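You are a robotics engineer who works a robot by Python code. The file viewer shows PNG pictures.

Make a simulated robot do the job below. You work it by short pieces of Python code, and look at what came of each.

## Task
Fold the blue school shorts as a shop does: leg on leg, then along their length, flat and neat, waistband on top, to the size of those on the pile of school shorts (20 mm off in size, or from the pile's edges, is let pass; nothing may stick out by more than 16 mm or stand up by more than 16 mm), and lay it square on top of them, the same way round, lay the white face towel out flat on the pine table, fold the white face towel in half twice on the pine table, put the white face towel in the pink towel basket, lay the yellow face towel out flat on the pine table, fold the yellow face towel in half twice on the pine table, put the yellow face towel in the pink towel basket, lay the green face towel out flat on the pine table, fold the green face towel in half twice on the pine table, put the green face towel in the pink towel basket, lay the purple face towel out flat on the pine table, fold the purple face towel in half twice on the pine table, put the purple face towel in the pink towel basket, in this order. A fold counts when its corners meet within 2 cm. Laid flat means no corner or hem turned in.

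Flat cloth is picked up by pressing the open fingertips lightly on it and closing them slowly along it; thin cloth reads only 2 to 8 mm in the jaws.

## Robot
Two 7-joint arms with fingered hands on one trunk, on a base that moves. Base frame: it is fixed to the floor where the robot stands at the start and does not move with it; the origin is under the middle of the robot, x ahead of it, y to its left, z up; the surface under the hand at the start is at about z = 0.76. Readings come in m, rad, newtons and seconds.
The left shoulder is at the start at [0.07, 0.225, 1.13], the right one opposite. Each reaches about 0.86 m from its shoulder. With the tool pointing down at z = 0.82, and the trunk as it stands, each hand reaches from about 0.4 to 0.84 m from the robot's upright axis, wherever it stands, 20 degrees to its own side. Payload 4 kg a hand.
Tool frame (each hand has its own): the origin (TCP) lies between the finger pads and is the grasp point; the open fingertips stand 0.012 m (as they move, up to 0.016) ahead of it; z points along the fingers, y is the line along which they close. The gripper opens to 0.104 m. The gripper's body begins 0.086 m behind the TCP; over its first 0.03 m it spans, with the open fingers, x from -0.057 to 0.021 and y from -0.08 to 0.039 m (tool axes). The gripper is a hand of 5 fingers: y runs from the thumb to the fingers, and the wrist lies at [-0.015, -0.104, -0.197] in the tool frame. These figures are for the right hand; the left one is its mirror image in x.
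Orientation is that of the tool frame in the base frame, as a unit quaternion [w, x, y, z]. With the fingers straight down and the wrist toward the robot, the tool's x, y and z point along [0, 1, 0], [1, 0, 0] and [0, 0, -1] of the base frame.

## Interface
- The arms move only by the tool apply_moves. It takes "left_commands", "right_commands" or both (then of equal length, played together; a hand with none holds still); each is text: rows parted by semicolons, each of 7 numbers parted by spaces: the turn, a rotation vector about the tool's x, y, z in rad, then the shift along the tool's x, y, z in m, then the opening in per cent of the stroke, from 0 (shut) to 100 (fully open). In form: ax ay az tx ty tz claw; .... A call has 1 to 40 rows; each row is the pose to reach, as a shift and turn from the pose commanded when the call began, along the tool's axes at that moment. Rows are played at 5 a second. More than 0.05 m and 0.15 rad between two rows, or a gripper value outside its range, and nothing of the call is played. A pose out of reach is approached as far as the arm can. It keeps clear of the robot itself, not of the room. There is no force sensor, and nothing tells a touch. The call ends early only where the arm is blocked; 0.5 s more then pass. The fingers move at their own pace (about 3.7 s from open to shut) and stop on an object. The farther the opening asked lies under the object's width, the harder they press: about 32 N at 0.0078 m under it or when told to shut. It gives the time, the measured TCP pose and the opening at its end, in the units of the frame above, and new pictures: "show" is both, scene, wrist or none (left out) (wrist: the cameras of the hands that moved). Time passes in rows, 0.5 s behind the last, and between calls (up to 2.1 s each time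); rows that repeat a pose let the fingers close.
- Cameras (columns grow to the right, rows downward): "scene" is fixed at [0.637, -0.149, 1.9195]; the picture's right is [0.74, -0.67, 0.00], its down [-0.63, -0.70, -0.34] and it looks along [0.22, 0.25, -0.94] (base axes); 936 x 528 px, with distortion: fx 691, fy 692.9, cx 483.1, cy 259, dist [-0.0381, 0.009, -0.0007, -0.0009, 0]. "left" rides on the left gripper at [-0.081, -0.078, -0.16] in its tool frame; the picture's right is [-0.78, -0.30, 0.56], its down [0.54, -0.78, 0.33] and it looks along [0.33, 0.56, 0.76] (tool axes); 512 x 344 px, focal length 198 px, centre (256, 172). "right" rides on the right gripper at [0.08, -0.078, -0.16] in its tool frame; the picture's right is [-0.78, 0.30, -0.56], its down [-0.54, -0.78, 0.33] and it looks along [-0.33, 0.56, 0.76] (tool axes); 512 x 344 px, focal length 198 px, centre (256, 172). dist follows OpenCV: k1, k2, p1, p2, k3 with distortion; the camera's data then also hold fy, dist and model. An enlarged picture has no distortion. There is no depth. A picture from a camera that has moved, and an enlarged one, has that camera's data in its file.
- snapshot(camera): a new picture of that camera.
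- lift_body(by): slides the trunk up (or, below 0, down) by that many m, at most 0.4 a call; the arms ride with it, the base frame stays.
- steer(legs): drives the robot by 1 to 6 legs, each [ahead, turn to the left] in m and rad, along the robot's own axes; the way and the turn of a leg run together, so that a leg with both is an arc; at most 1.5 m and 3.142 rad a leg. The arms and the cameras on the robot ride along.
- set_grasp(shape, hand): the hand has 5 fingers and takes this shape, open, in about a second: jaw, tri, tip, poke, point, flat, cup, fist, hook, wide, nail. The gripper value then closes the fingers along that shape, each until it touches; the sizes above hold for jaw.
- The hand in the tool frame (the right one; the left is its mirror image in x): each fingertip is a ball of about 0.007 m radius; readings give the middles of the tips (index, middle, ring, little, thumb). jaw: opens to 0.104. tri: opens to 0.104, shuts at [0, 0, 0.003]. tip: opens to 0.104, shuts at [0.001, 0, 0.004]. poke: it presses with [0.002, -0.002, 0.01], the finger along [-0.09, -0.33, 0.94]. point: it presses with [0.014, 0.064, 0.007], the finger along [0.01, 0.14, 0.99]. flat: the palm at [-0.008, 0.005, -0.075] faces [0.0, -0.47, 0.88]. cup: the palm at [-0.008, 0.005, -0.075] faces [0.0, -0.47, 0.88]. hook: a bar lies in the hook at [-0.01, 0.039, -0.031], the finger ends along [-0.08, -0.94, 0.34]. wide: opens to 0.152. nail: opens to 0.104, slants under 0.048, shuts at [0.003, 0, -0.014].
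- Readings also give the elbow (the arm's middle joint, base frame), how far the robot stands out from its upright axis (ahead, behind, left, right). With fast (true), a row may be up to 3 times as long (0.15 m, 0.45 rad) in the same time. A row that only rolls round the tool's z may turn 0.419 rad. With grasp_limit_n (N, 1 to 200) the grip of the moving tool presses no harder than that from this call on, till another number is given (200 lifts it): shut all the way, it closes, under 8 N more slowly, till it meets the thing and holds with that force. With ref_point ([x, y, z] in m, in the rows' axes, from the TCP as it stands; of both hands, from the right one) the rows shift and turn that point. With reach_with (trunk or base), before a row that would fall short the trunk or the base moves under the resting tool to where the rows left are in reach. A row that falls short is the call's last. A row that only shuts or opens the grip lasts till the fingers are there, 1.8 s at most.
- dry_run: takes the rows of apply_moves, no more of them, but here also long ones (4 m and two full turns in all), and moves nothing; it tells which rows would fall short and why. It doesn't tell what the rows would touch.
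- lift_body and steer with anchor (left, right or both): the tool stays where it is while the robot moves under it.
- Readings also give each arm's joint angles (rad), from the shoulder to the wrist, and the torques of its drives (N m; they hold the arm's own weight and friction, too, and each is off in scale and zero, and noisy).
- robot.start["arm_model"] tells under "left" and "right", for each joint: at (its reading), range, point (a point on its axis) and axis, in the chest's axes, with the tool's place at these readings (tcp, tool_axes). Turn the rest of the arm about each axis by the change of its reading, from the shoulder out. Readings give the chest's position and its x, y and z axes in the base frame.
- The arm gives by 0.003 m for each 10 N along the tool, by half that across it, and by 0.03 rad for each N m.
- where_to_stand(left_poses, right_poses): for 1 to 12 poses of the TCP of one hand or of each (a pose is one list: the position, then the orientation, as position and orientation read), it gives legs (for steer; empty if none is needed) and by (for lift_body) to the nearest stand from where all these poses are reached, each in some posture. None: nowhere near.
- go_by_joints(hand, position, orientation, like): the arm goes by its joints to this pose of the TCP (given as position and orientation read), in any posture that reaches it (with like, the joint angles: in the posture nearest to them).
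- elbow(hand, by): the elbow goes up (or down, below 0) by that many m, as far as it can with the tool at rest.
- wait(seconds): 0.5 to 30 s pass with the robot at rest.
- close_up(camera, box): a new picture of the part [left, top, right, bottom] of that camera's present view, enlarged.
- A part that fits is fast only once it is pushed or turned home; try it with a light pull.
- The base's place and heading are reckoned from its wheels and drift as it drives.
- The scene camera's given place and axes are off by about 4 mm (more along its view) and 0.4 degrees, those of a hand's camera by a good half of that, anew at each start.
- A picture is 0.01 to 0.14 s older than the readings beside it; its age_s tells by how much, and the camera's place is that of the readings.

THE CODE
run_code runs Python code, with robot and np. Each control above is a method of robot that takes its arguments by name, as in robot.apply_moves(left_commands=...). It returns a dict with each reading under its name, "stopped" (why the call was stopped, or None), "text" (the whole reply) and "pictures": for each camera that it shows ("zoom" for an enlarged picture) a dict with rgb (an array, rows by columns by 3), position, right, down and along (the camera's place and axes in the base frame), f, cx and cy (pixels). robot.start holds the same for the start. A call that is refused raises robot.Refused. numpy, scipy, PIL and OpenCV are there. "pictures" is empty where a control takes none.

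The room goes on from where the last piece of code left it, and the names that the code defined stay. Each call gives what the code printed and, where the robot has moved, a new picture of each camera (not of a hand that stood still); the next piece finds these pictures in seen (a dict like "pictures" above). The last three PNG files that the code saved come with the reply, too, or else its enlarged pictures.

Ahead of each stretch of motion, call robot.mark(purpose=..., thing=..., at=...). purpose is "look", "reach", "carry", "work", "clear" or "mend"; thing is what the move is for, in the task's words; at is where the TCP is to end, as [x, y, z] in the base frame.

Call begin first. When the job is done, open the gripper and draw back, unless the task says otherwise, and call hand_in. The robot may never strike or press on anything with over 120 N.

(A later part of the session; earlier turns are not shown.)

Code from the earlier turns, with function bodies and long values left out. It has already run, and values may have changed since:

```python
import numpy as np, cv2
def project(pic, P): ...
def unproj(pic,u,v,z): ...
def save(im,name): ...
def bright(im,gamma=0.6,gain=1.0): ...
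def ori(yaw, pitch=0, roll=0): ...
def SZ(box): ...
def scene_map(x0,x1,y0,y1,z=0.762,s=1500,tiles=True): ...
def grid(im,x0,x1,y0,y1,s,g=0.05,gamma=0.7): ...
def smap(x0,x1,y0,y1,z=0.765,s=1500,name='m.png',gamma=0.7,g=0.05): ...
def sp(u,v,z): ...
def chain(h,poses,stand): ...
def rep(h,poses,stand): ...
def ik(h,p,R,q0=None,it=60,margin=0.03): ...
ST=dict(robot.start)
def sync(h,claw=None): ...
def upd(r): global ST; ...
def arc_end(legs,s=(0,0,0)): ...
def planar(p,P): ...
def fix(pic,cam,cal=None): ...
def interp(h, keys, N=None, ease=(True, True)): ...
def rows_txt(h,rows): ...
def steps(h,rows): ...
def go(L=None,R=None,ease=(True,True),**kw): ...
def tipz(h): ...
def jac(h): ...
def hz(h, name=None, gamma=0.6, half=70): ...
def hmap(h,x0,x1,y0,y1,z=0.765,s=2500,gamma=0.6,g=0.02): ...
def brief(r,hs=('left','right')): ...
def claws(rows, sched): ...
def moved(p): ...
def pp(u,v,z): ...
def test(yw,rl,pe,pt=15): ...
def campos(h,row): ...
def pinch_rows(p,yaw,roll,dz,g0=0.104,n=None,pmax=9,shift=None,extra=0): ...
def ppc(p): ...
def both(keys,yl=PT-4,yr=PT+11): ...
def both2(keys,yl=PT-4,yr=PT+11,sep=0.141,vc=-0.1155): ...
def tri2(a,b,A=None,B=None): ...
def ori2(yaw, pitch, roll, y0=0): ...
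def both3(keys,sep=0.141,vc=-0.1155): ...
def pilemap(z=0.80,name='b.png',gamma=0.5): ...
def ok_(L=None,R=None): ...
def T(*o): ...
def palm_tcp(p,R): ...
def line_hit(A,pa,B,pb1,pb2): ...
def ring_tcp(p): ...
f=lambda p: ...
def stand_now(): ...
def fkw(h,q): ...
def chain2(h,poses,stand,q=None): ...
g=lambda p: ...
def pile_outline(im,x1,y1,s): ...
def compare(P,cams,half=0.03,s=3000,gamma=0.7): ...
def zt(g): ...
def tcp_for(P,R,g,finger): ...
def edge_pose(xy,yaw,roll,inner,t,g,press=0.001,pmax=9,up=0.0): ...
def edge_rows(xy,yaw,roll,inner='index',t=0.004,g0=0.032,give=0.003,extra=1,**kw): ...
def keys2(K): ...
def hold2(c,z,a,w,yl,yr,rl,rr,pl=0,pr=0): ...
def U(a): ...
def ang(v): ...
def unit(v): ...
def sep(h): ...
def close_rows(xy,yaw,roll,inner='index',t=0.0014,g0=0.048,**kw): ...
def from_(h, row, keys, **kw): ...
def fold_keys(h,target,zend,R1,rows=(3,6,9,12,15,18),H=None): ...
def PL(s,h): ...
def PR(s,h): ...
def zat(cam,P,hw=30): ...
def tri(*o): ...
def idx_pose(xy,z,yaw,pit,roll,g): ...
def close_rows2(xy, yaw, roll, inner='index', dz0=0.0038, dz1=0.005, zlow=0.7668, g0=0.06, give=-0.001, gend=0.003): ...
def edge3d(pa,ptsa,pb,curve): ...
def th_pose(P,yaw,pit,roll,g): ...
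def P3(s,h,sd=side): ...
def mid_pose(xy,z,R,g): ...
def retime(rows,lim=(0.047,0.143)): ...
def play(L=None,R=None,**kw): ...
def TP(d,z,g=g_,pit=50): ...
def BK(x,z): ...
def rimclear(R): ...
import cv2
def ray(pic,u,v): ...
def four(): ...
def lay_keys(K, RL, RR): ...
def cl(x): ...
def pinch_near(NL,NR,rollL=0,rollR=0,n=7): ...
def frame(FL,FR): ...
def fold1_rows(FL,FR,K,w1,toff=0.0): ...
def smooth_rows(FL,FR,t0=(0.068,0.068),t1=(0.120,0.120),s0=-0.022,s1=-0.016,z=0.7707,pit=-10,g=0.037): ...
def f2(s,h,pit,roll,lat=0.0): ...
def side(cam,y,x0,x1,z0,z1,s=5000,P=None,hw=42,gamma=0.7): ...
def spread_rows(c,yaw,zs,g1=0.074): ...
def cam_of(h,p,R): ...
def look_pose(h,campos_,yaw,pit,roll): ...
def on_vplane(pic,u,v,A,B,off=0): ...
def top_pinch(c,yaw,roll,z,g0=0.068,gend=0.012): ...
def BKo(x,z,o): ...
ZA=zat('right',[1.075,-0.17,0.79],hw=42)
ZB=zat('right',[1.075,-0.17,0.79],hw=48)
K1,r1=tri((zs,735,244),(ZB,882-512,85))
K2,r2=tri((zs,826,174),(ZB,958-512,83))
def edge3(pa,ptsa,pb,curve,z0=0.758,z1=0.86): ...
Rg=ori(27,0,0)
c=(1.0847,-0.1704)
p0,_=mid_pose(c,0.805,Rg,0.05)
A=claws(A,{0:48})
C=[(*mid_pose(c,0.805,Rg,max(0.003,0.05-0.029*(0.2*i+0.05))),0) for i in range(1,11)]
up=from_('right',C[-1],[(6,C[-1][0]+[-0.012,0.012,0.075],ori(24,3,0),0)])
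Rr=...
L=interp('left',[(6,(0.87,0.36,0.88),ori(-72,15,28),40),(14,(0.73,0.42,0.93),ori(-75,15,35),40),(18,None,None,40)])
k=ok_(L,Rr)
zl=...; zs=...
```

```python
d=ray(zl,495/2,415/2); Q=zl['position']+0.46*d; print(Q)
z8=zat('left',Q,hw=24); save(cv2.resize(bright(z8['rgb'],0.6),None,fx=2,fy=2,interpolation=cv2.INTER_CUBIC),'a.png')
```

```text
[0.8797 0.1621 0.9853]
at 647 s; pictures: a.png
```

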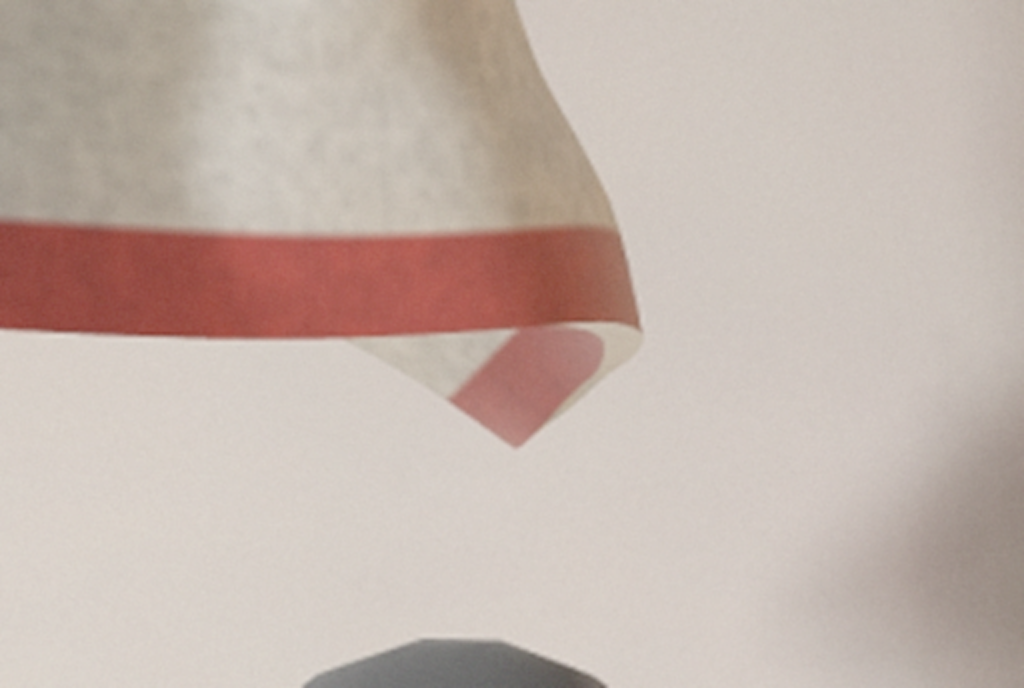

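```python
Z1=z8; Z1w=zl
robot.mark(purpose='mend',thing='white face towel',at=[0.89,0.15,0.97])
L=interp('left',[(9,(0.75,0.20,0.96),ori(-80,5,55),40)]); k=ok_(L,None); print(k)
if k=='ok':
    r=play(L,None)
    zl=zat('left',[0.87,0.13,1.0],hw=100); save(cv2.resize(bright(zl['rgb'],0.6),None,fx=2,fy=2,interpolation=cv2.INTER_CUBIC),'a.png')
```

```text
ok
t 649.2 stopped: None chest z 1.1283 
   left [0.7495 0.1994 0.9604] err [-0.5 -0.6  0.4] rot 0.006 gap 0.0409 q [ 1.18  0.84 -1.34  2.37  0.52 -0.87 -0.2 ]
at 649 s; pictures: scene, left, a.png
```

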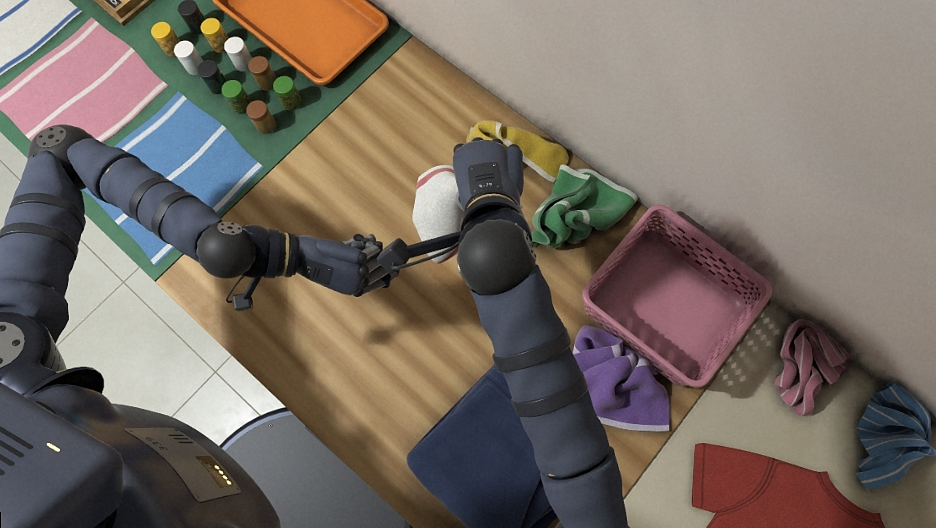

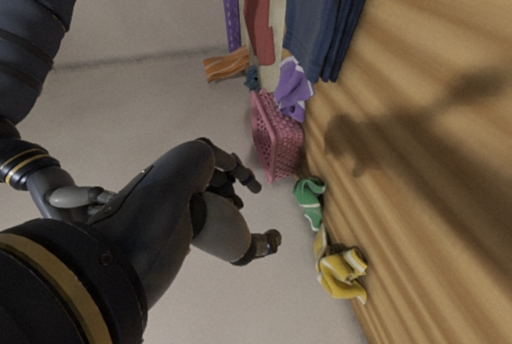

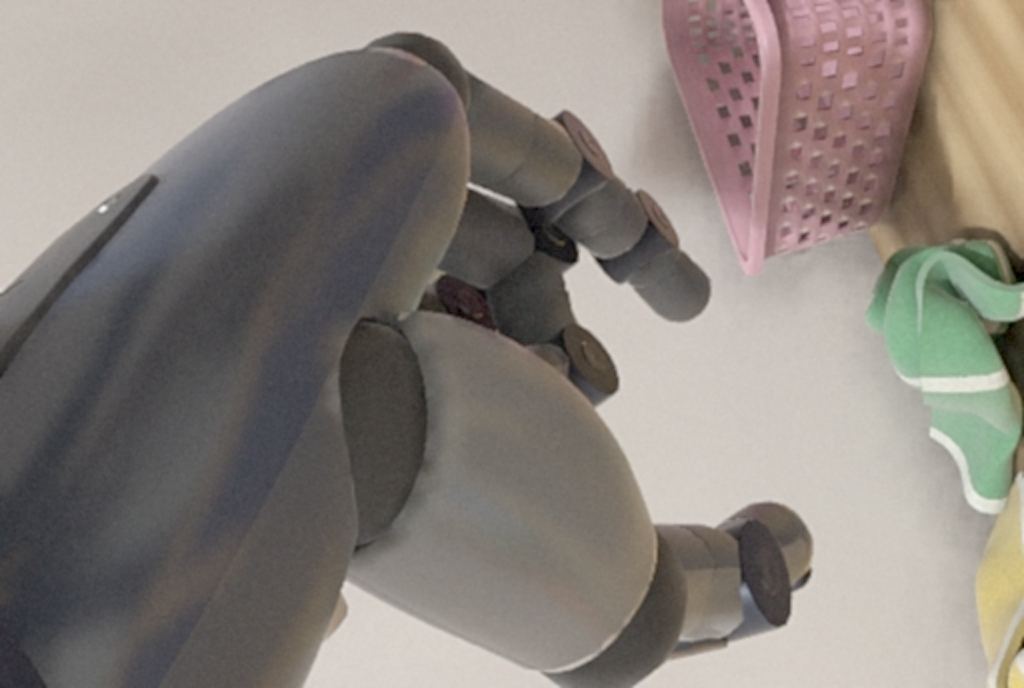

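```python
R_old=np.array(ST['right_position'])
Rr=interp('right',[(6,(0.87,0.12,1.05),None,0)]); r=play(None,Rr)
dR=np.array(ST['right_position'])-R_old
zl=zat('left',[0.88,0.15,0.92],hw=60); save(cv2.resize(bright(zl['rgb'],0.6),None,fx=2,fy=2,interpolation=cv2.INTER_CUBIC),'a.png')
```

```text
t 650.9 stopped: None chest z 1.129 
   right [0.8702 0.1202 1.0498] err [ 0.2  0.2 -0.2] rot 0.004 gap 0.0047 q [ 1.62  0.74 -1.37  1.81  1.31 -0.94  0.32]
at 651 s; pictures: scene, right, a.png
```

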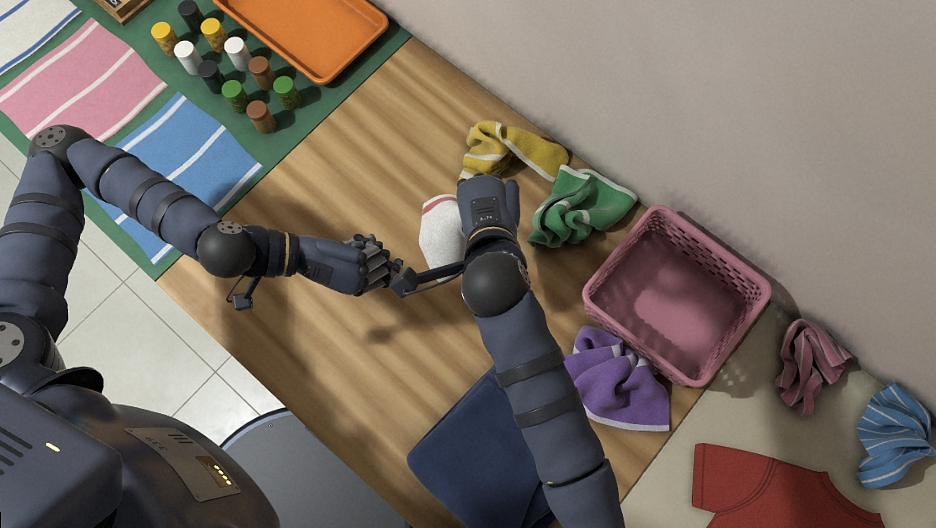

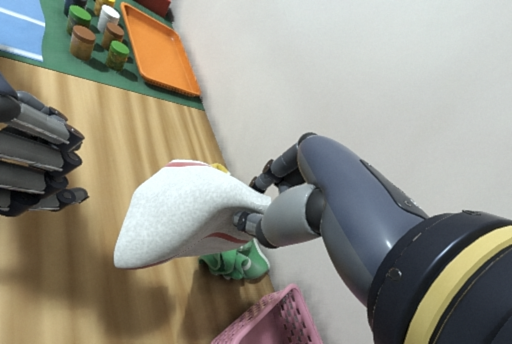

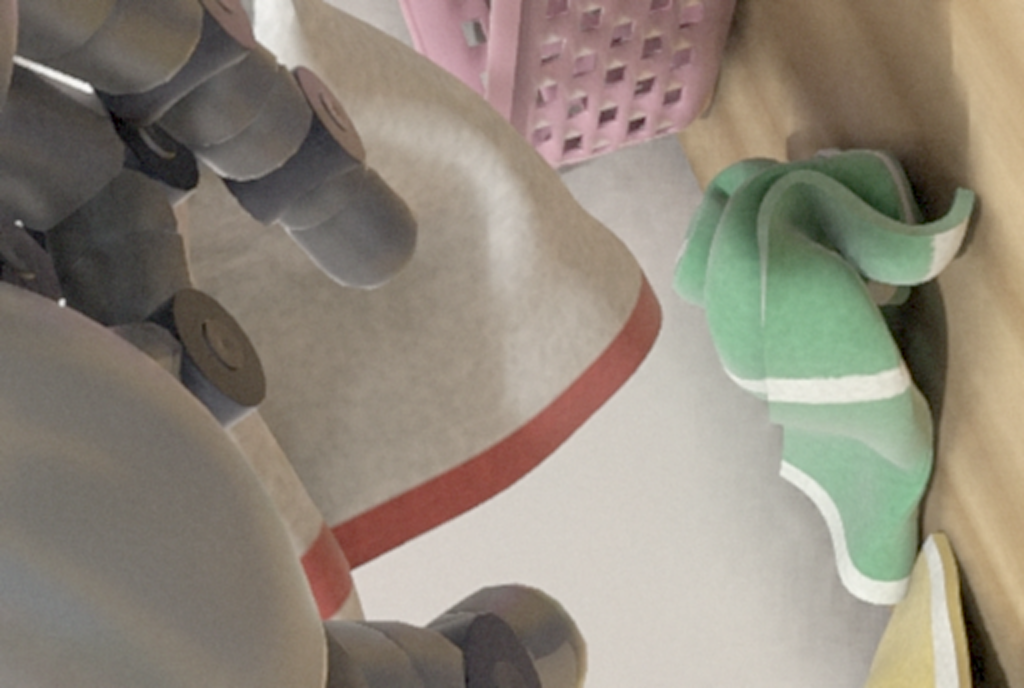

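```python
Z1s=dict(Z1); Z1s['position']=Z1['position']+dR
print(tri((Z1s,640/2,328/2),(zl,660/2,320/2)), tri((Z1s,612/2,228/2),(zl,641/2,270/2)))
def along(pa,u,v,pb,curve,d0=0.3,d1=0.6):
    cv=np.array(curve,float); cv=np.concatenate([np.linspace(cv[i],cv[i+1],40) for i in range(len(cv)-1)])
    Ps=pa['position']+np.arange(d0,d1,0.0005)[:,None]*ray(pa,u,v); q=project(pb,Ps)
    e=np.min(np.linalg.norm(q[:,None]-cv[None],axis=2),axis=1); return Ps[np.argmin(e)].round(4),e.min().round(1)
cur=np.array([(350,568),(450,520),(530,470),(600,405),(645,355),(660,320)])/2
for u,v in ((20,328),(200,337),(400,333),(560,322),(635,328)): print(along(Z1s,u/2,v/2,zl,cur))
im=cv2.resize(bright(zl['rgb'],0.6),None,fx=2,fy=2,interpolation=cv2.INTER_CUBIC)
for d_ in np.arange(0.44,0.58,0.02):
    P=Z1s['position']+d_*ray(Z1s,516/2,447/2); uv=project(zl,np.array([P]))[0]*2; print(d_.round(2),P.round(3),uv.round())
print(Z1s['position'],zl['position'])
```

```text
(array([0.8874, 0.148 , 0.8862]), np.float64(0.0017763776418805442)) (array([0.8817, 0.1391, 0.8893]), np.float64(0.0005472662246141958))
(array([0.8693, 0.1826, 0.9427]), np.float64(0.6))
(array([0.8715, 0.177 , 0.9269]), np.float64(0.3))
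(array([0.8759, 0.1666, 0.9086]), np.float64(0.5))
(array([0.8813, 0.1547, 0.8931]), np.float64(0.0))
(array([0.8866, 0.1477, 0.8851]), np.float64(7.4))
0.44 [0.872 0.183 0.896] [691. 465.]
0.46 [0.886 0.169 0.896] [656. 418.]
0.48 [0.901 0.154 0.895] [625. 377.]
0.5 [0.915 0.14  0.895] [596. 339.]
0.52 [0.929 0.126 0.895] [571. 305.]
0.54 [0.943 0.112 0.894] [548. 275.]
0.56 [0.957 0.098 0.894] [527. 247.]
[0.5628 0.4953 0.9055] [0.566  0.2592 0.9838]
at 651 s; pictures: none, as the robot has not moved
```

```python
robot.mark(purpose='mend',thing='white face towel',at=[0.80,0.33,0.83])
L=interp('left',[(5,(0.71,0.33,0.96),ori(-78,8,42),40),(11,(0.70,0.50,0.94),ori(-72,12,25),40)])
Rr=interp('right',[(4,(0.86,0.12,1.02),ori(35,12,0),0),(10,(0.83,0.14,0.955),ori(-8,8,0),0),(14,(0.82,0.19,0.905),ori(-8,5,0),0),(18,(0.81,0.26,0.86),ori(-8,2,0),0),(22,(0.80,0.32,0.835),ori(-8,0,0),0)])
L=L+[L[-1]]*(len(Rr)-len(L)); k=ok_(L,Rr); print(k)
if k=='ok':
    r=play(L,Rr)
    smap(0.62,0.98,0.02,0.44,z=0.768,s=2200,name='a.png',g=0.05)
```

```text
ok
t 655.9 stopped: None chest z 1.1283 
   left [0.6994 0.4999 0.9399] err [-0.6 -0.1 -0.1] rot 0.006 gap 0.0409 q [ 1.25  1.54 -1.33  1.87  2.31 -0.87 -1.6 ]
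   right [0.8001 0.3209 0.8345] err [ 0.1  0.9 -0.5] rot 0.003 gap 0.0042 q [ 1.36 -0.2  -1.62  1.21  0.74 -1.6   1.73]
map: x=0.980-row/2200  y=0.440-col/2200
at 656 s; pictures: scene, right, left, a.png
```

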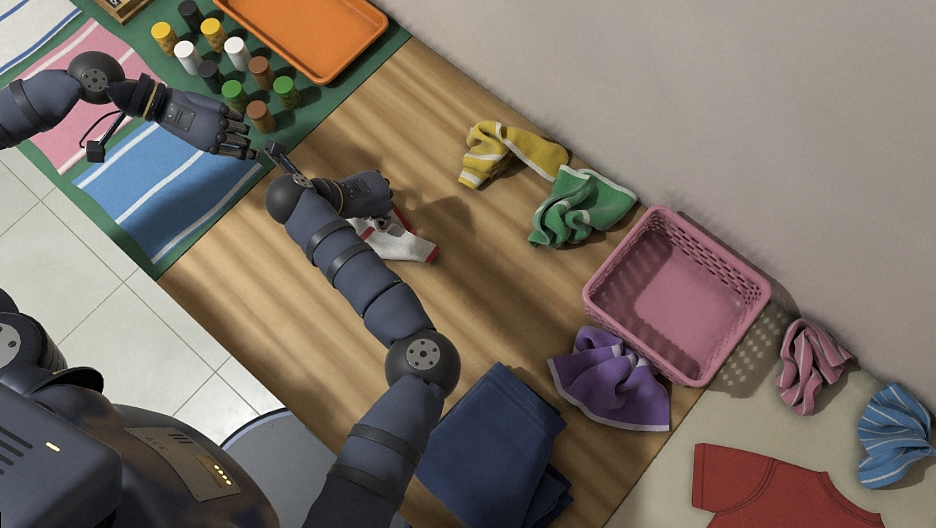

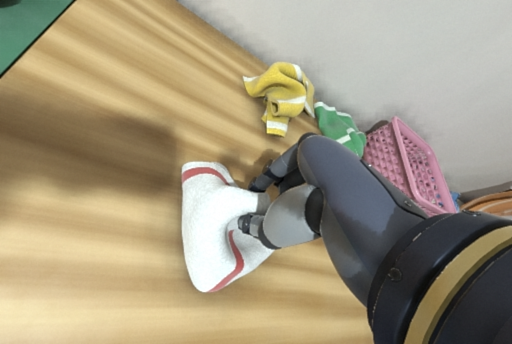

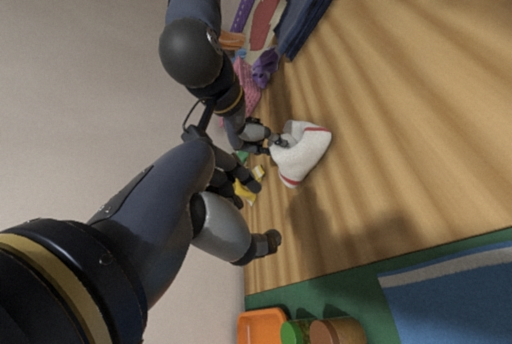

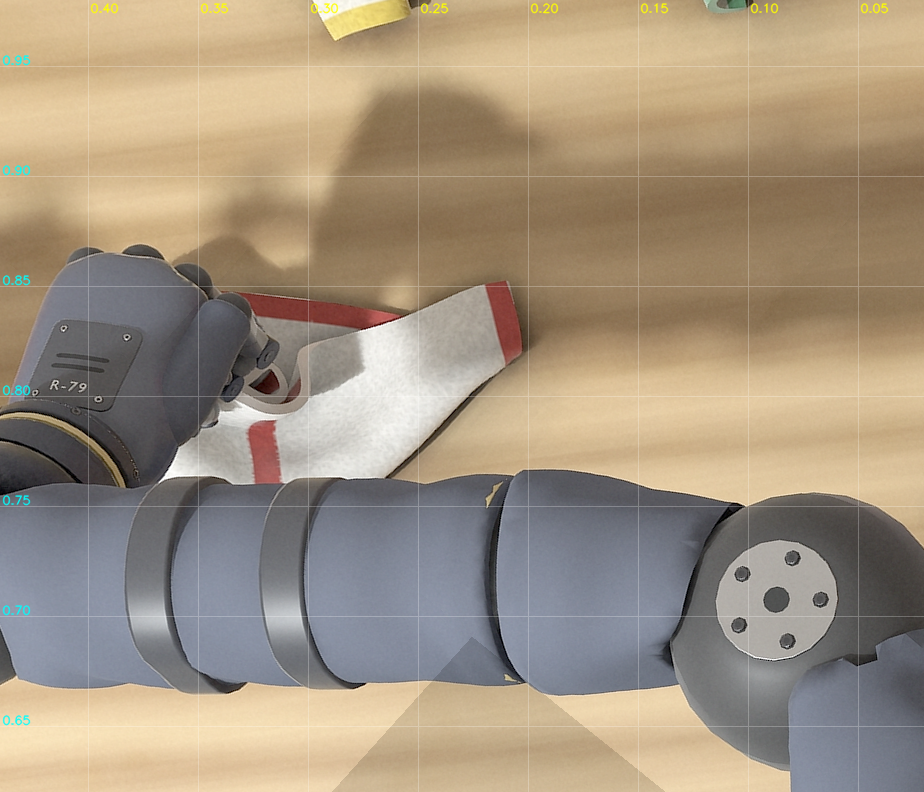

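```python
robot.mark(purpose='mend',thing='white face towel',at=[0.833,0.217,0.772])
Rr=interp('right',[(3,(0.80,0.321,0.837),None,None),(7,(0.80,0.30,0.89),ori(0,3,0),None),(13,(0.78,0.12,0.95),ori(45,5,-12),None),(20,(0.73,-0.04,0.96),ori(85,8,-30),None)]); Rr=claws(Rr,{0:40})
L=interp('left',[(6,None,None,None),(13,(0.76,0.41,0.93),ori(-35,10,10),None),(22,(0.825,0.225,0.85),ori(10,0,0),None)]); L=claws(L,{10:52})
Rr=Rr+[Rr[-1]]*(len(L)-len(Rr)); k=ok_(L,Rr); print(k)
if k=='ok':
    r=play(L,Rr)
    smap(0.66,0.94,0.12,0.46,z=0.768,s=2600,name='a.png',g=0.05)
    save(np.hstack([hz('left',half=100),bright(zat('right',[0.83,0.22,0.77],hw=40)['rgb'],0.7)]),'b.png')
```

```text
ok
t 661.6 stopped: None chest z 1.1288 
   left [0.825  0.2246 0.8496] err [ 0.  -0.4 -0.4] rot 0.005 gap 0.0528 q [ 1.27  0.46 -1.46  1.8   0.68 -1.46  1.36]
   right [ 0.7298 -0.0399  0.96  ] err [-0.2  0.1  0. ] rot 0.005 gap 0.0439 q [ 1.68  1.46 -1.7   2.43  1.42 -0.64 -0.51]
map: x=0.940-row/2600  y=0.460-col/2600
at 662 s; pictures: scene, right, left, a.png, b.png
```

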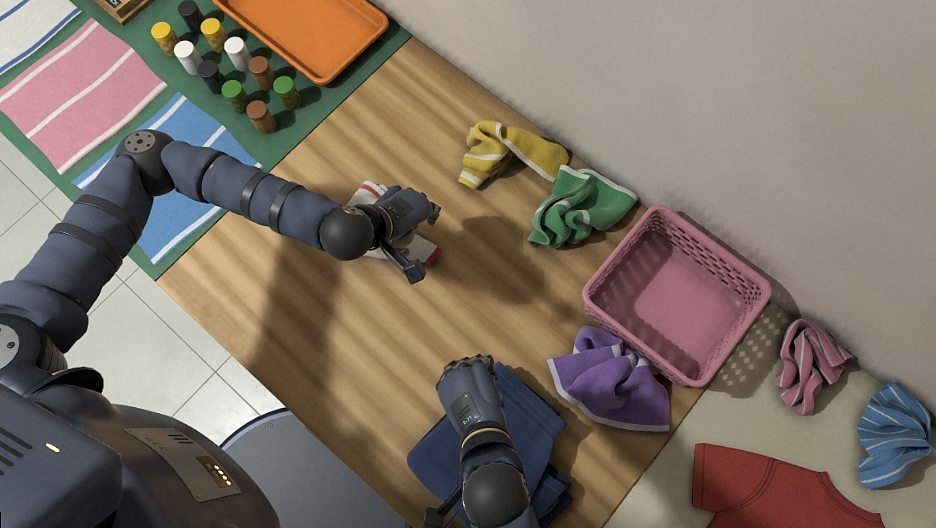

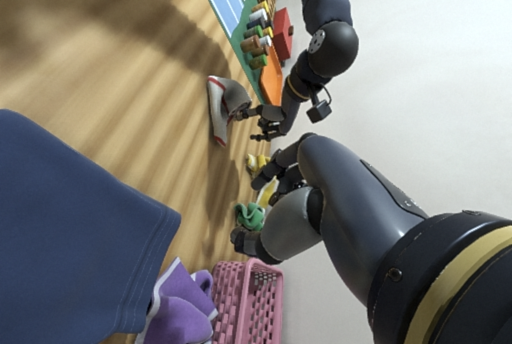

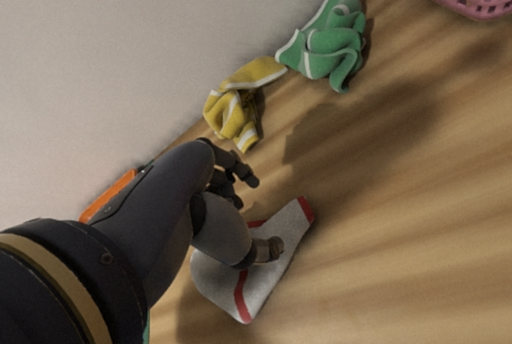

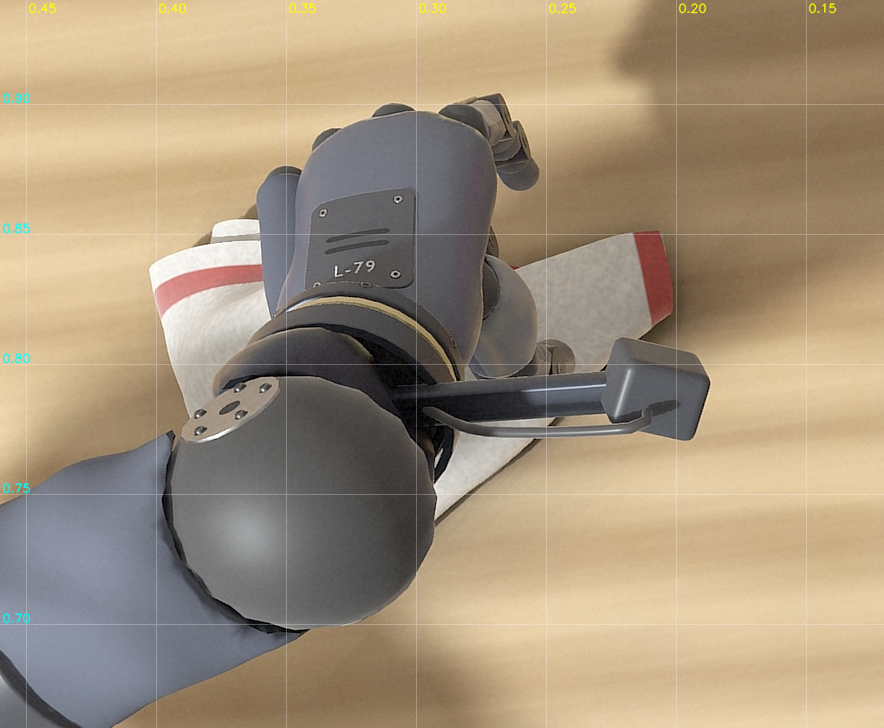

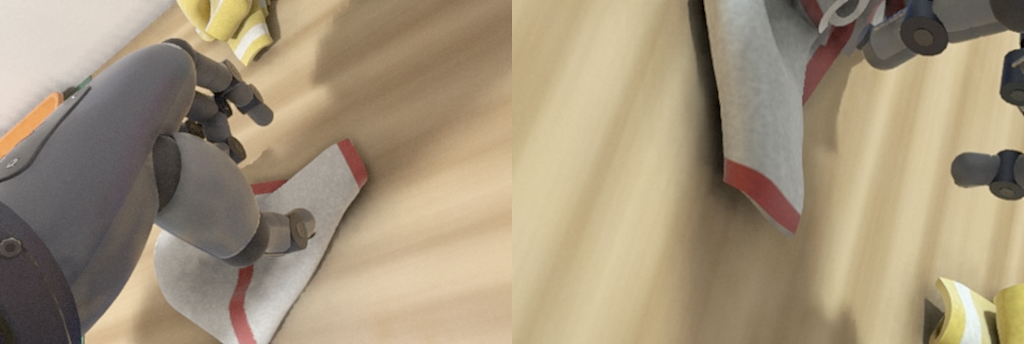

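```python
def tab_pinch(h,c,yaw,roll,g0=0.052,z=0.7683,n=6,dz=0.03):
    R=ori(yaw,0,roll); p0,_=mid_pose(c,z,R,g0); cl_=g0/0.104*100
    A=interp(h,[(n-3,p0+[0,0,0.02],R,cl_),(n,p0,R,cl_)]); m=int(np.ceil(g0/0.0058))+1
    C=[(*mid_pose(c,z+0.001*max(0,i-m+2),R,max(0.003,g0-0.029*(0.2*i+0.05))),0) for i in range(1,m+1)]
    return A+C+from_(h,C[-1],[(4,C[-1][0]+[0,0,dz],None,0)])
L=tab_pinch('left',(0.829,0.2165),8,0,n=8); k=ok_(L,None); print(k)
if k=='ok':
    r=play(L,None); print(sep('left'))
    save(np.hstack([hz('left',half=50),bright(zat('right',[0.83,0.22,0.79],hw=30)['rgb'],0.7)]),'b.png')
```

```text
ok
t 667.5 stopped: None chest z 1.1282 
   left [0.8287 0.2162 0.8051] err [-0.3 -0.3  0.4] rot 0.005 gap 0.0000 q [ 1.22  0.44 -1.52  1.74  0.61 -1.37  1.36]
0.015182555779578086
at 668 s; pictures: scene, left, b.png
```

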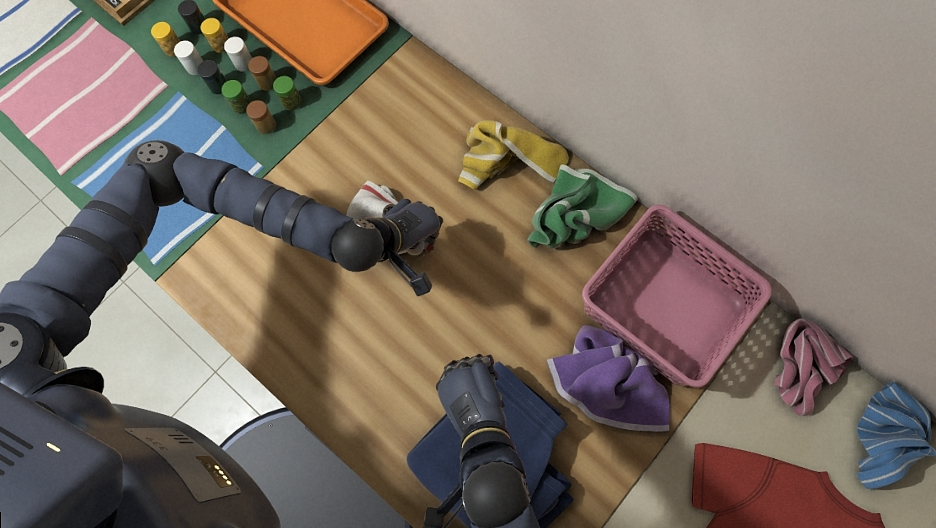

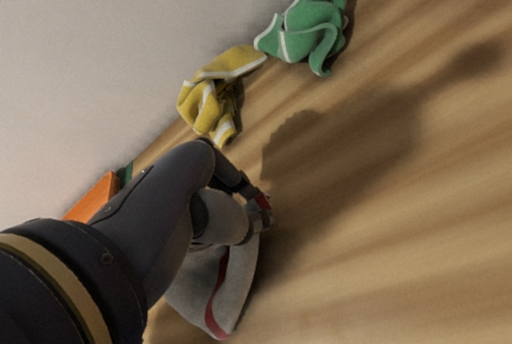

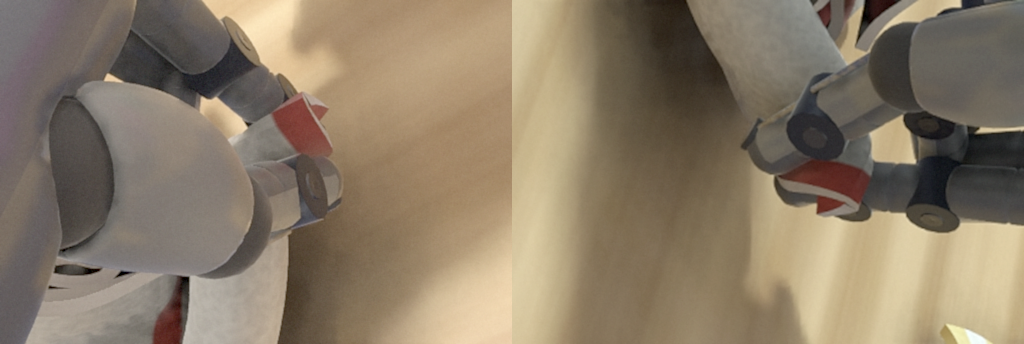

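```python
tg=np.array([[0.83,0.28,0.96],[0.83,0.28,0.88],[0.88,0.2,0.92],[0.88,0.35,0.92]])
for p,o in (((0.72,0.16,0.99),(85,0,-45)),((0.72,0.16,1.0),(85,0,-35)),((0.74,0.13,1.0),(90,10,-35))):
    print(p,o,project(cam_of('right',np.array(p),ori(*o)),tg).round().tolist())
L=interp('left',[(6,(0.84,0.27,0.93),ori(-10,3,3),0),(12,(0.865,0.29,1.08),ori(-48,5,10),0),(18,(0.885,0.28,1.17),ori(-80,5,15),0),(21,None,None,0)])
Rr=interp('right',[(8,None,None,None),(21,(0.73,0.15,1.0),ori(88,5,-35),40)])
print(ok_(L,Rr))
```

```text
(0.72, 0.16, 0.99) (85, 0, -45) [[268.0, 167.0], [227.0, 161.0], [240.0, 215.0], [262.0, 151.0]]
(0.72, 0.16, 1.0) (85, 0, -35) [[273.0, 169.0], [234.0, 168.0], [250.0, 220.0], [269.0, 156.0]]
(0.74, 0.13, 1.0) (90, 10, -35) [[264.0, 169.0], [225.0, 172.0], [243.0, 222.0], [258.0, 165.0]]
ok
at 668 s; pictures: scene
```

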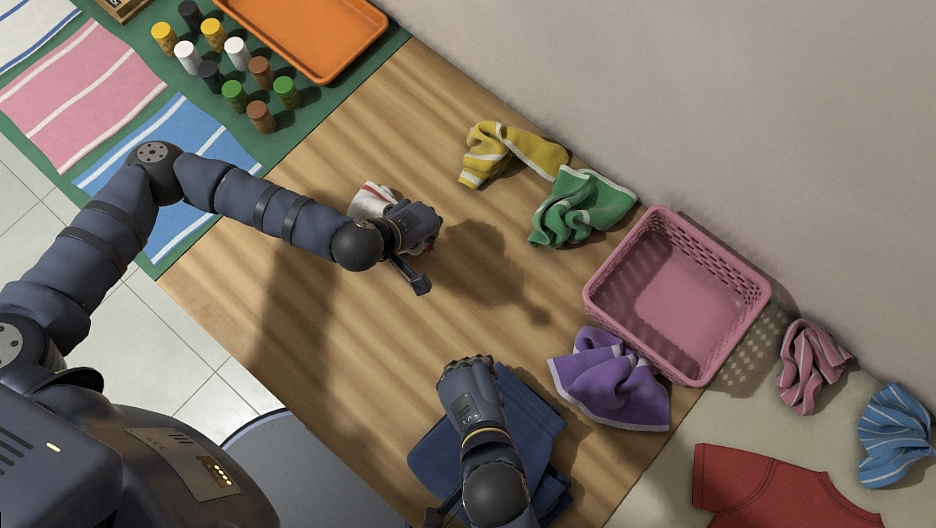

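```python
for p,o in (((0.79,0.09,0.96),(70,0,-50)),((0.78,0.12,0.96),(62,0,-50)),((0.78,0.12,0.97),(65,-12,-45)),((0.76,0.14,0.98),(60,-15,-45))):
    Rr=interp('right',[(8,None,None,None),(21,p,ori(*o),40)])
    print(p,o,project(cam_of('right',np.array(p),ori(*o)),tg).round().tolist(),cam_of('right',np.array(p),ori(*o))['position'].round(3),ok_(L,Rr)[:80])
```

```text
(0.79, 0.09, 0.96) (70, 0, -50) [[293.0, 78.0], [239.0, 74.0], [257.0, 141.0], [279.0, 65.0]] [0.6   0.076 1.002] ok
(0.78, 0.12, 0.96) (62, 0, -50) [[289.0, 87.0], [232.0, 81.0], [254.0, 150.0], [275.0, 63.0]] [0.59  0.133 1.002] ok
(0.78, 0.12, 0.97) (65, -12, -45) [[298.0, 76.0], [241.0, 71.0], [263.0, 142.0], [291.0, 48.0]] [0.6   0.157 1.036] ok
(0.76, 0.14, 0.98) (60, -15, -45) [[292.0, 86.0], [237.0, 79.0], [261.0, 146.0], [288.0, 48.0]] [0.587 0.201 1.047] ok
at 668 s; pictures: scene
```

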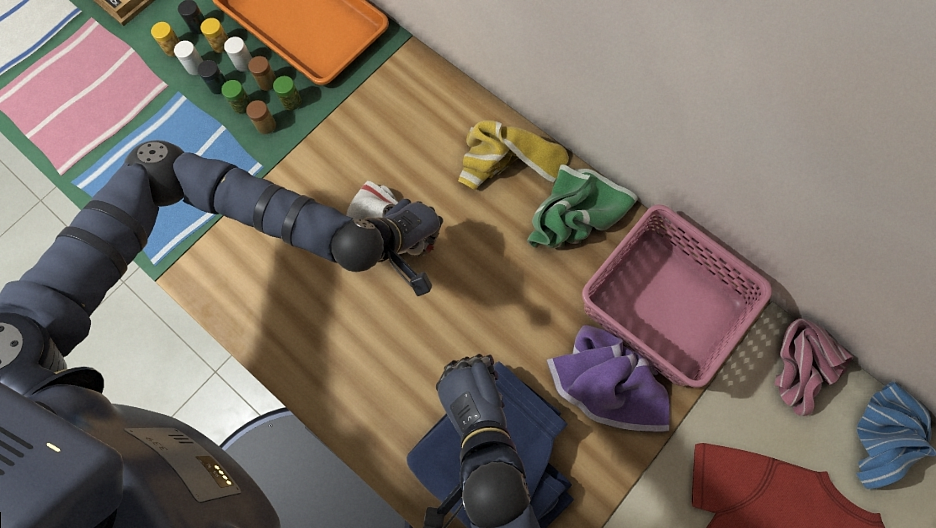

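```python
robot.mark(purpose='mend',thing='white face towel',at=[0.885,0.28,1.17])
Rr=interp('right',[(8,None,None,None),(21,(0.78,0.115,0.96),ori(64,0,-50),40)])
r=play(L,Rr); print(sep('left'))
def rot90(im): return np.ascontiguousarray(np.rot90(im,1))
def hang_views(P=(0.86,0.28,0.97),h='right',hw=110):
    zs=zat('scene',P,hw=100); zr=zat(h,P,hw=hw)
    save(bright(zs['rgb'],0.8),'a.png'); save(cv2.resize(bright(zr['rgb'],0.7),None,fx=2,fy=2,interpolation=cv2.INTER_CUBIC),'b.png'); return zs,zr
zs,zr=hang_views(hw=140)
```

```text
t 672.1 stopped: None chest z 1.1298 
   left [0.8854 0.2797 1.1696] err [ 0.4 -0.3 -0.4] rot 0.005 gap 0.0000 q [ 1.74  0.45 -1.08  1.08  1.86 -1.48 -0.91]
   right [0.7799 0.1156 0.9597] err [-0.1  0.6 -0.3] rot 0.007 gap 0.0439 q [ 1.58  0.5  -1.7   2.28  0.46 -1.55  0.58]
0.013269890730522238
at 673 s; pictures: scene, right, left, a.png, b.png
```

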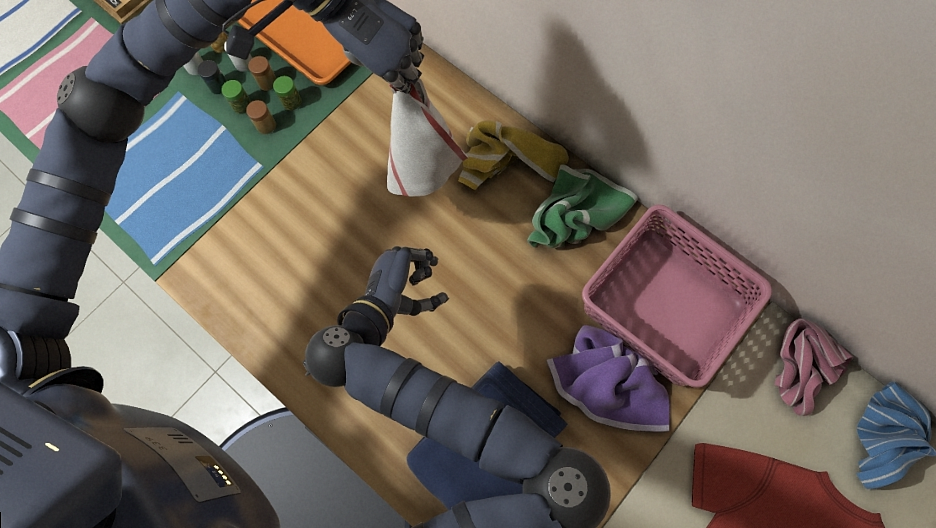

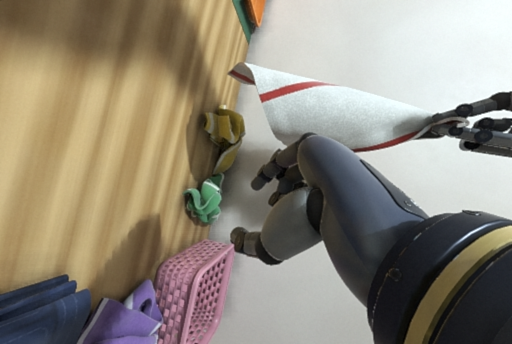

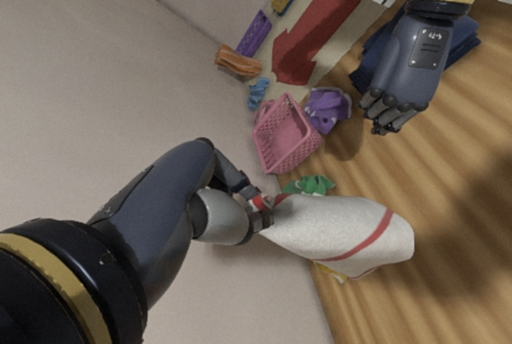

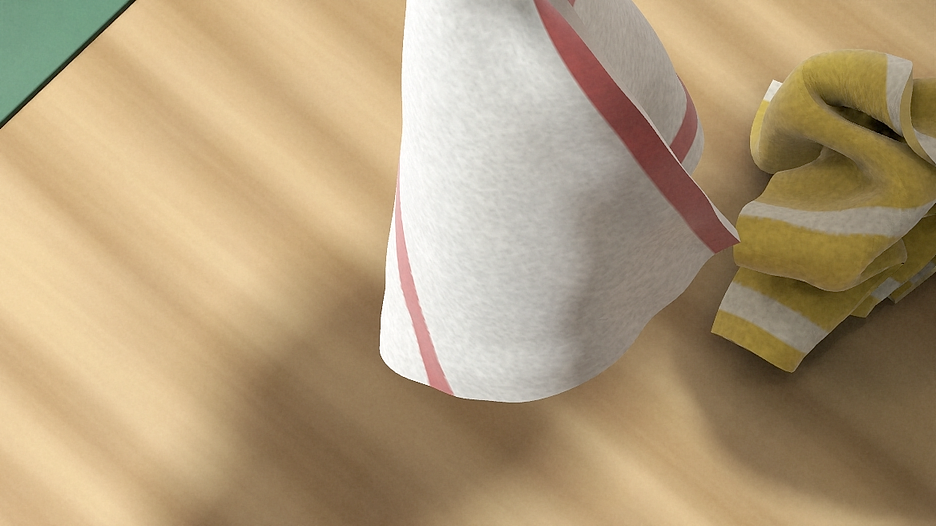

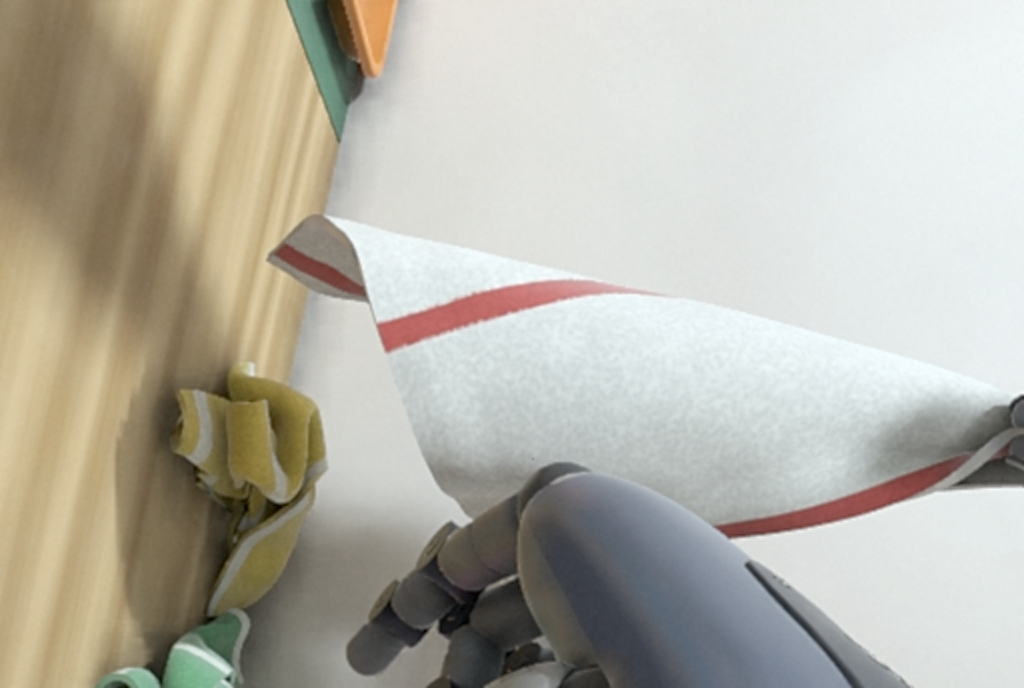

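```python
Bp=np.array(ST['left_position'])
def by_dist(pic,u,v,Bp,dist):
    Ps=np.array([unproj(pic,u,v,z_) for z_ in np.arange(0.80,Bp[2]-0.1,0.0005)]); return Ps[np.argmin(abs(np.linalg.norm(Ps-Bp,axis=1)-dist))]
for d_ in (0.20,0.215,0.23): print(by_dist(zs,740,240,Bp,d_))
print('side edge',along(zs,520,402,zr,np.array([(365,290),(385,350),(410,425),(435,480),(470,520)])/2,0.9,1.25),along(zs,455,397,zr,np.array([(365,290),(385,350),(410,425),(435,480),(470,520)])/2,0.9,1.25))
print('hem',along(zs,600,75,zr,np.array([(730,537),(800,527),(870,510),(930,492)])/2,0.8,1.25))
```

```text
[0.9285 0.223  0.9825]
[0.9338 0.2297 0.966 ]
[0.9389 0.2362 0.95  ]
side edge (array([0.8501, 0.2481, 0.931 ]), np.float64(0.3)) (array([0.8375, 0.2693, 0.9189]), np.float64(0.3))
hem (array([0.8952, 0.2406, 1.1033]), np.float64(0.3))
at 673 s; pictures: none, as the robot has not moved
```

```python
L=interp('left',[(8,(0.865,0.28,1.17),ori(-110,5,15),0)])
Cest=np.array([0.881,0.212,0.968]); Rg=ori(35,0,52)
Pg=Cest+0.016*np.array([-0.68,0.63,-0.3])+0.016*np.array([-0.17,0.2,0.96]); pre=Pg-Rg[:,2]*0.055
Rr=interp('right',[(7,(0.85,0.11,1.0),ori(50,0,0),None),(15,pre,Rg,40)]); L=L+[L[-1]]*(len(Rr)-len(L))
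k=ok_(L,Rr); print(k,pre)
if k=='ok':
    r=play(L,Rr)
    zs=zat('scene',Cest,hw=60); zr=zat('right',Cest,hw=70)
    save(bright(zs['rgb'],0.8),'a.png'); save(cv2.resize(bright(zr['rgb'],0.7),None,fx=2,fy=2,interpolation=cv2.INTER_CUBIC),'b.png')
```

```text
ok [0.8923 0.1898 1.0124]
t 680.0 stopped: None chest z 1.1285 
   left [0.8653 0.2795 1.1701] err [ 0.3 -0.5  0.1] rot 0.002 gap 0.0000 q [ 1.78  0.3  -1.05  0.73  2.04 -1.84 -1.46]
   right [0.8926 0.1897 1.0124] err [ 0.3 -0.1 -0. ] rot 0.006 gap 0.0439 q [ 1.26  0.51 -1.06  1.31  1.83 -0.95  0.44]
at 681 s; pictures: scene, right, left, a.png, b.png
```

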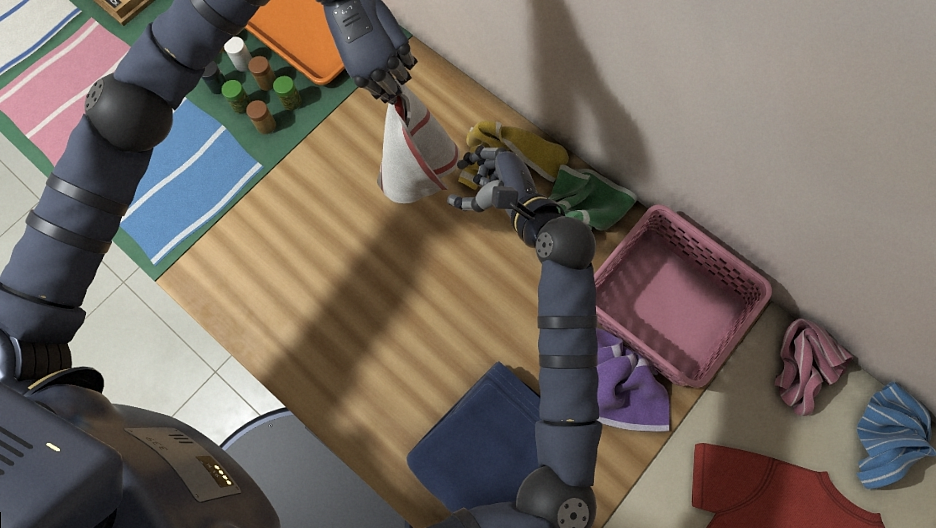

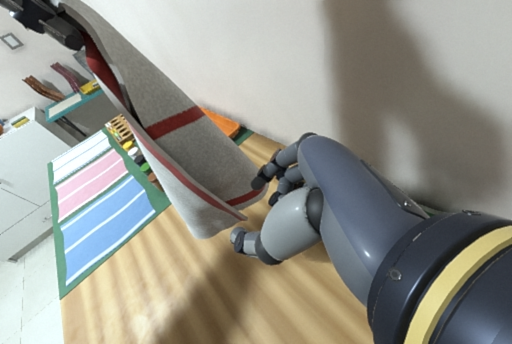

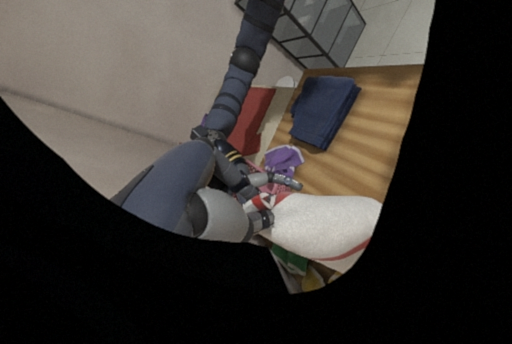

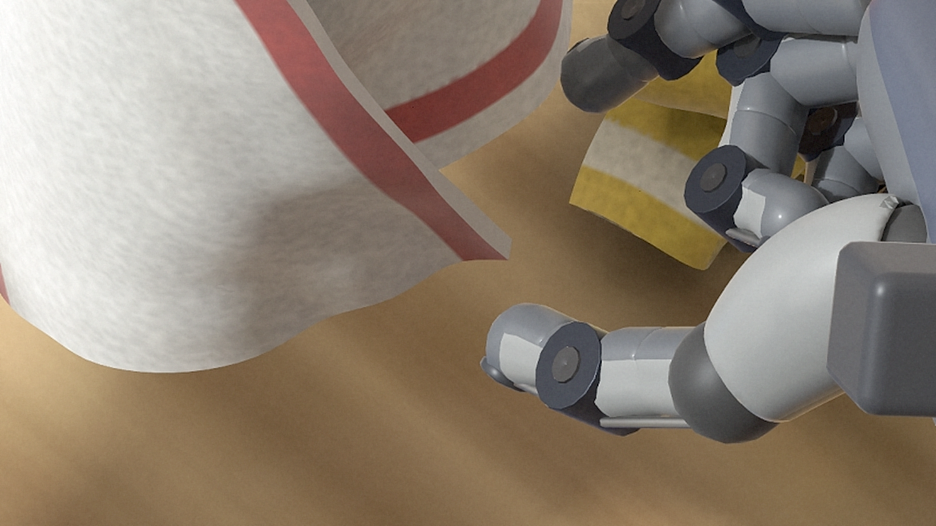

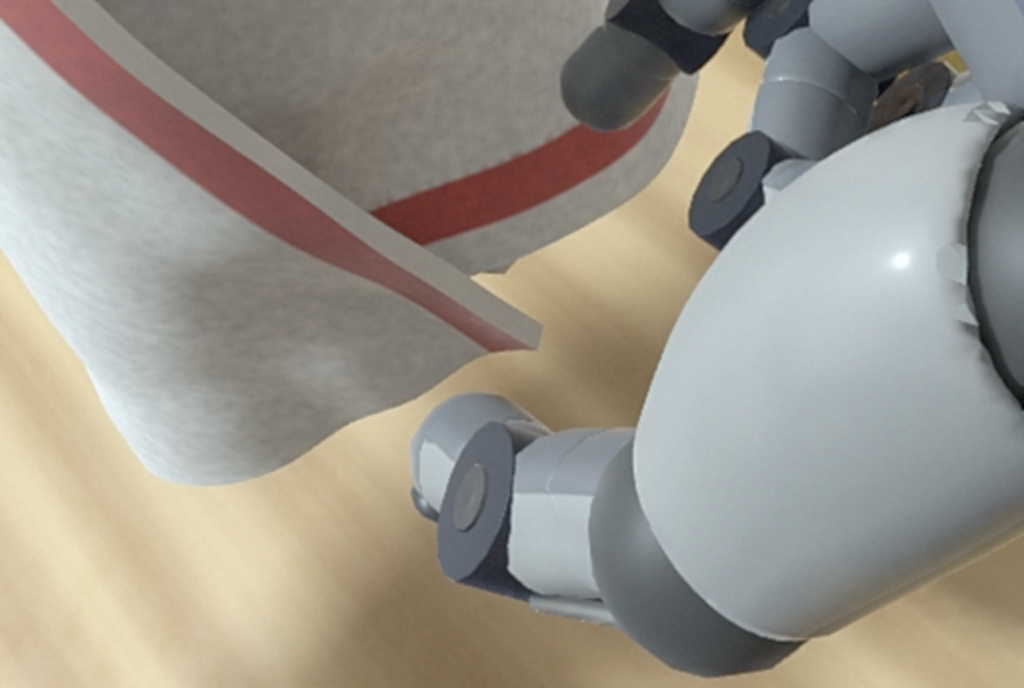

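```python
Cc,res=tri((zs,508,260),(zr,538/2,349/2)); S1,r1=tri((zs,464,261),(zr,492/2,352/2)); print(Cc,res,S1,r1,np.linalg.norm(Cc-np.array(ST['left_position'])))
print(np.degrees(np.arccos(ray(zs,508,260)@ray(zr,538/2,349/2))))
print(along(zs,400,157,zr,np.array([(538,349),(440,290),(340,228),(240,155),(140,85),(50,15)])/2,0.8,1.2),along(zs,320,60,zr,np.array([(538,349),(440,290),(340,228),(240,155),(140,85),(50,15)])/2,0.8,1.2))
print(along(zs,370,305,zr,np.array([(492,352),(440,385),(400,405),(340,428),(280,468)])/2,0.8,1.2))
```

```text
[0.8837 0.2047 0.9767] 0.001401068694655292 [0.878  0.2112 0.9742] 0.0013154834483265414 0.20815203419730036
15.424113529935397
(array([0.8673, 0.2109, 1.0379]), np.float64(0.2)) (array([0.8608, 0.2217, 1.0689]), np.float64(5.3))
(array([0.864 , 0.2247, 0.9557]), np.float64(0.1))
at 681 s; pictures: none, as the robot has not moved
```

```python
Cc=np.array([0.884,0.2055,0.9735]); Pg=Cc+0.020*np.array([-0.6,0.62,-0.5])+0.020*np.array([-0.28,0.12,0.95]); Rg=ori(38,0,52); tg=Pg-Rg@np.array([0,0,0.004])
A=interp('right',[(6,tg,Rg,40)])+[(tg,Rg,0)]*2
r=play(None,A); print(sep('right'))
if sep('right')>0.0135:
    L=interp('left',[(6,(0.875,0.325,1.13),ori(-92,3,18),0),(13,(0.885,0.342,1.05),ori(-78,0,18),0)])
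    Rr=interp('right',[(6,(0.875,0.185,1.0),ori(36,4,40),0),(13,(0.892,0.152,1.05),ori(32,10,22),0)])
    print([round(float(np.linalg.norm(a[0]-b[0])),3) for a,b in zip(L,Rr)])
    k=ok_(L,Rr); print(k)
    if k=='ok':
        r=play(L,Rr); print(sep('right'),sep('left'))
        zs=zat('scene',[0.885,0.25,0.95],hw=110); save(bright(zs['rgb'],0.8),'a.png')
```

```text
t 685.2 stopped: None chest z 1.1285 
   right [0.8685 0.2182 0.9848] err [ 0.2  0.4 -0.2] rot 0.004 gap 0.0000 q [ 1.22  0.46 -1.08  1.34  1.8  -0.91  0.43]
0.014817894587288707
[0.194, 0.193, 0.191, 0.191, 0.192, 0.191, 0.188, 0.184, 0.181, 0.182, 0.185, 0.189, 0.19]
ok
t 688.9 stopped: None chest z 1.129 
   left [0.8847 0.342  1.0492] err [-0.3  0.  -0.8] rot 0.005 gap 0.0000 q [ 1.53  0.65 -1.13  1.32  1.75 -1.32 -0.96]
   right [0.8922 0.1527 1.0494] err [ 0.2  0.7 -0.6] rot 0.001 gap 0.0000 q [ 1.51  0.63 -1.24  1.66  1.29 -1.01  0.82]
0.013983204210766572 0.013269890730522238
at 690 s; pictures: scene, right, left, a.png
```

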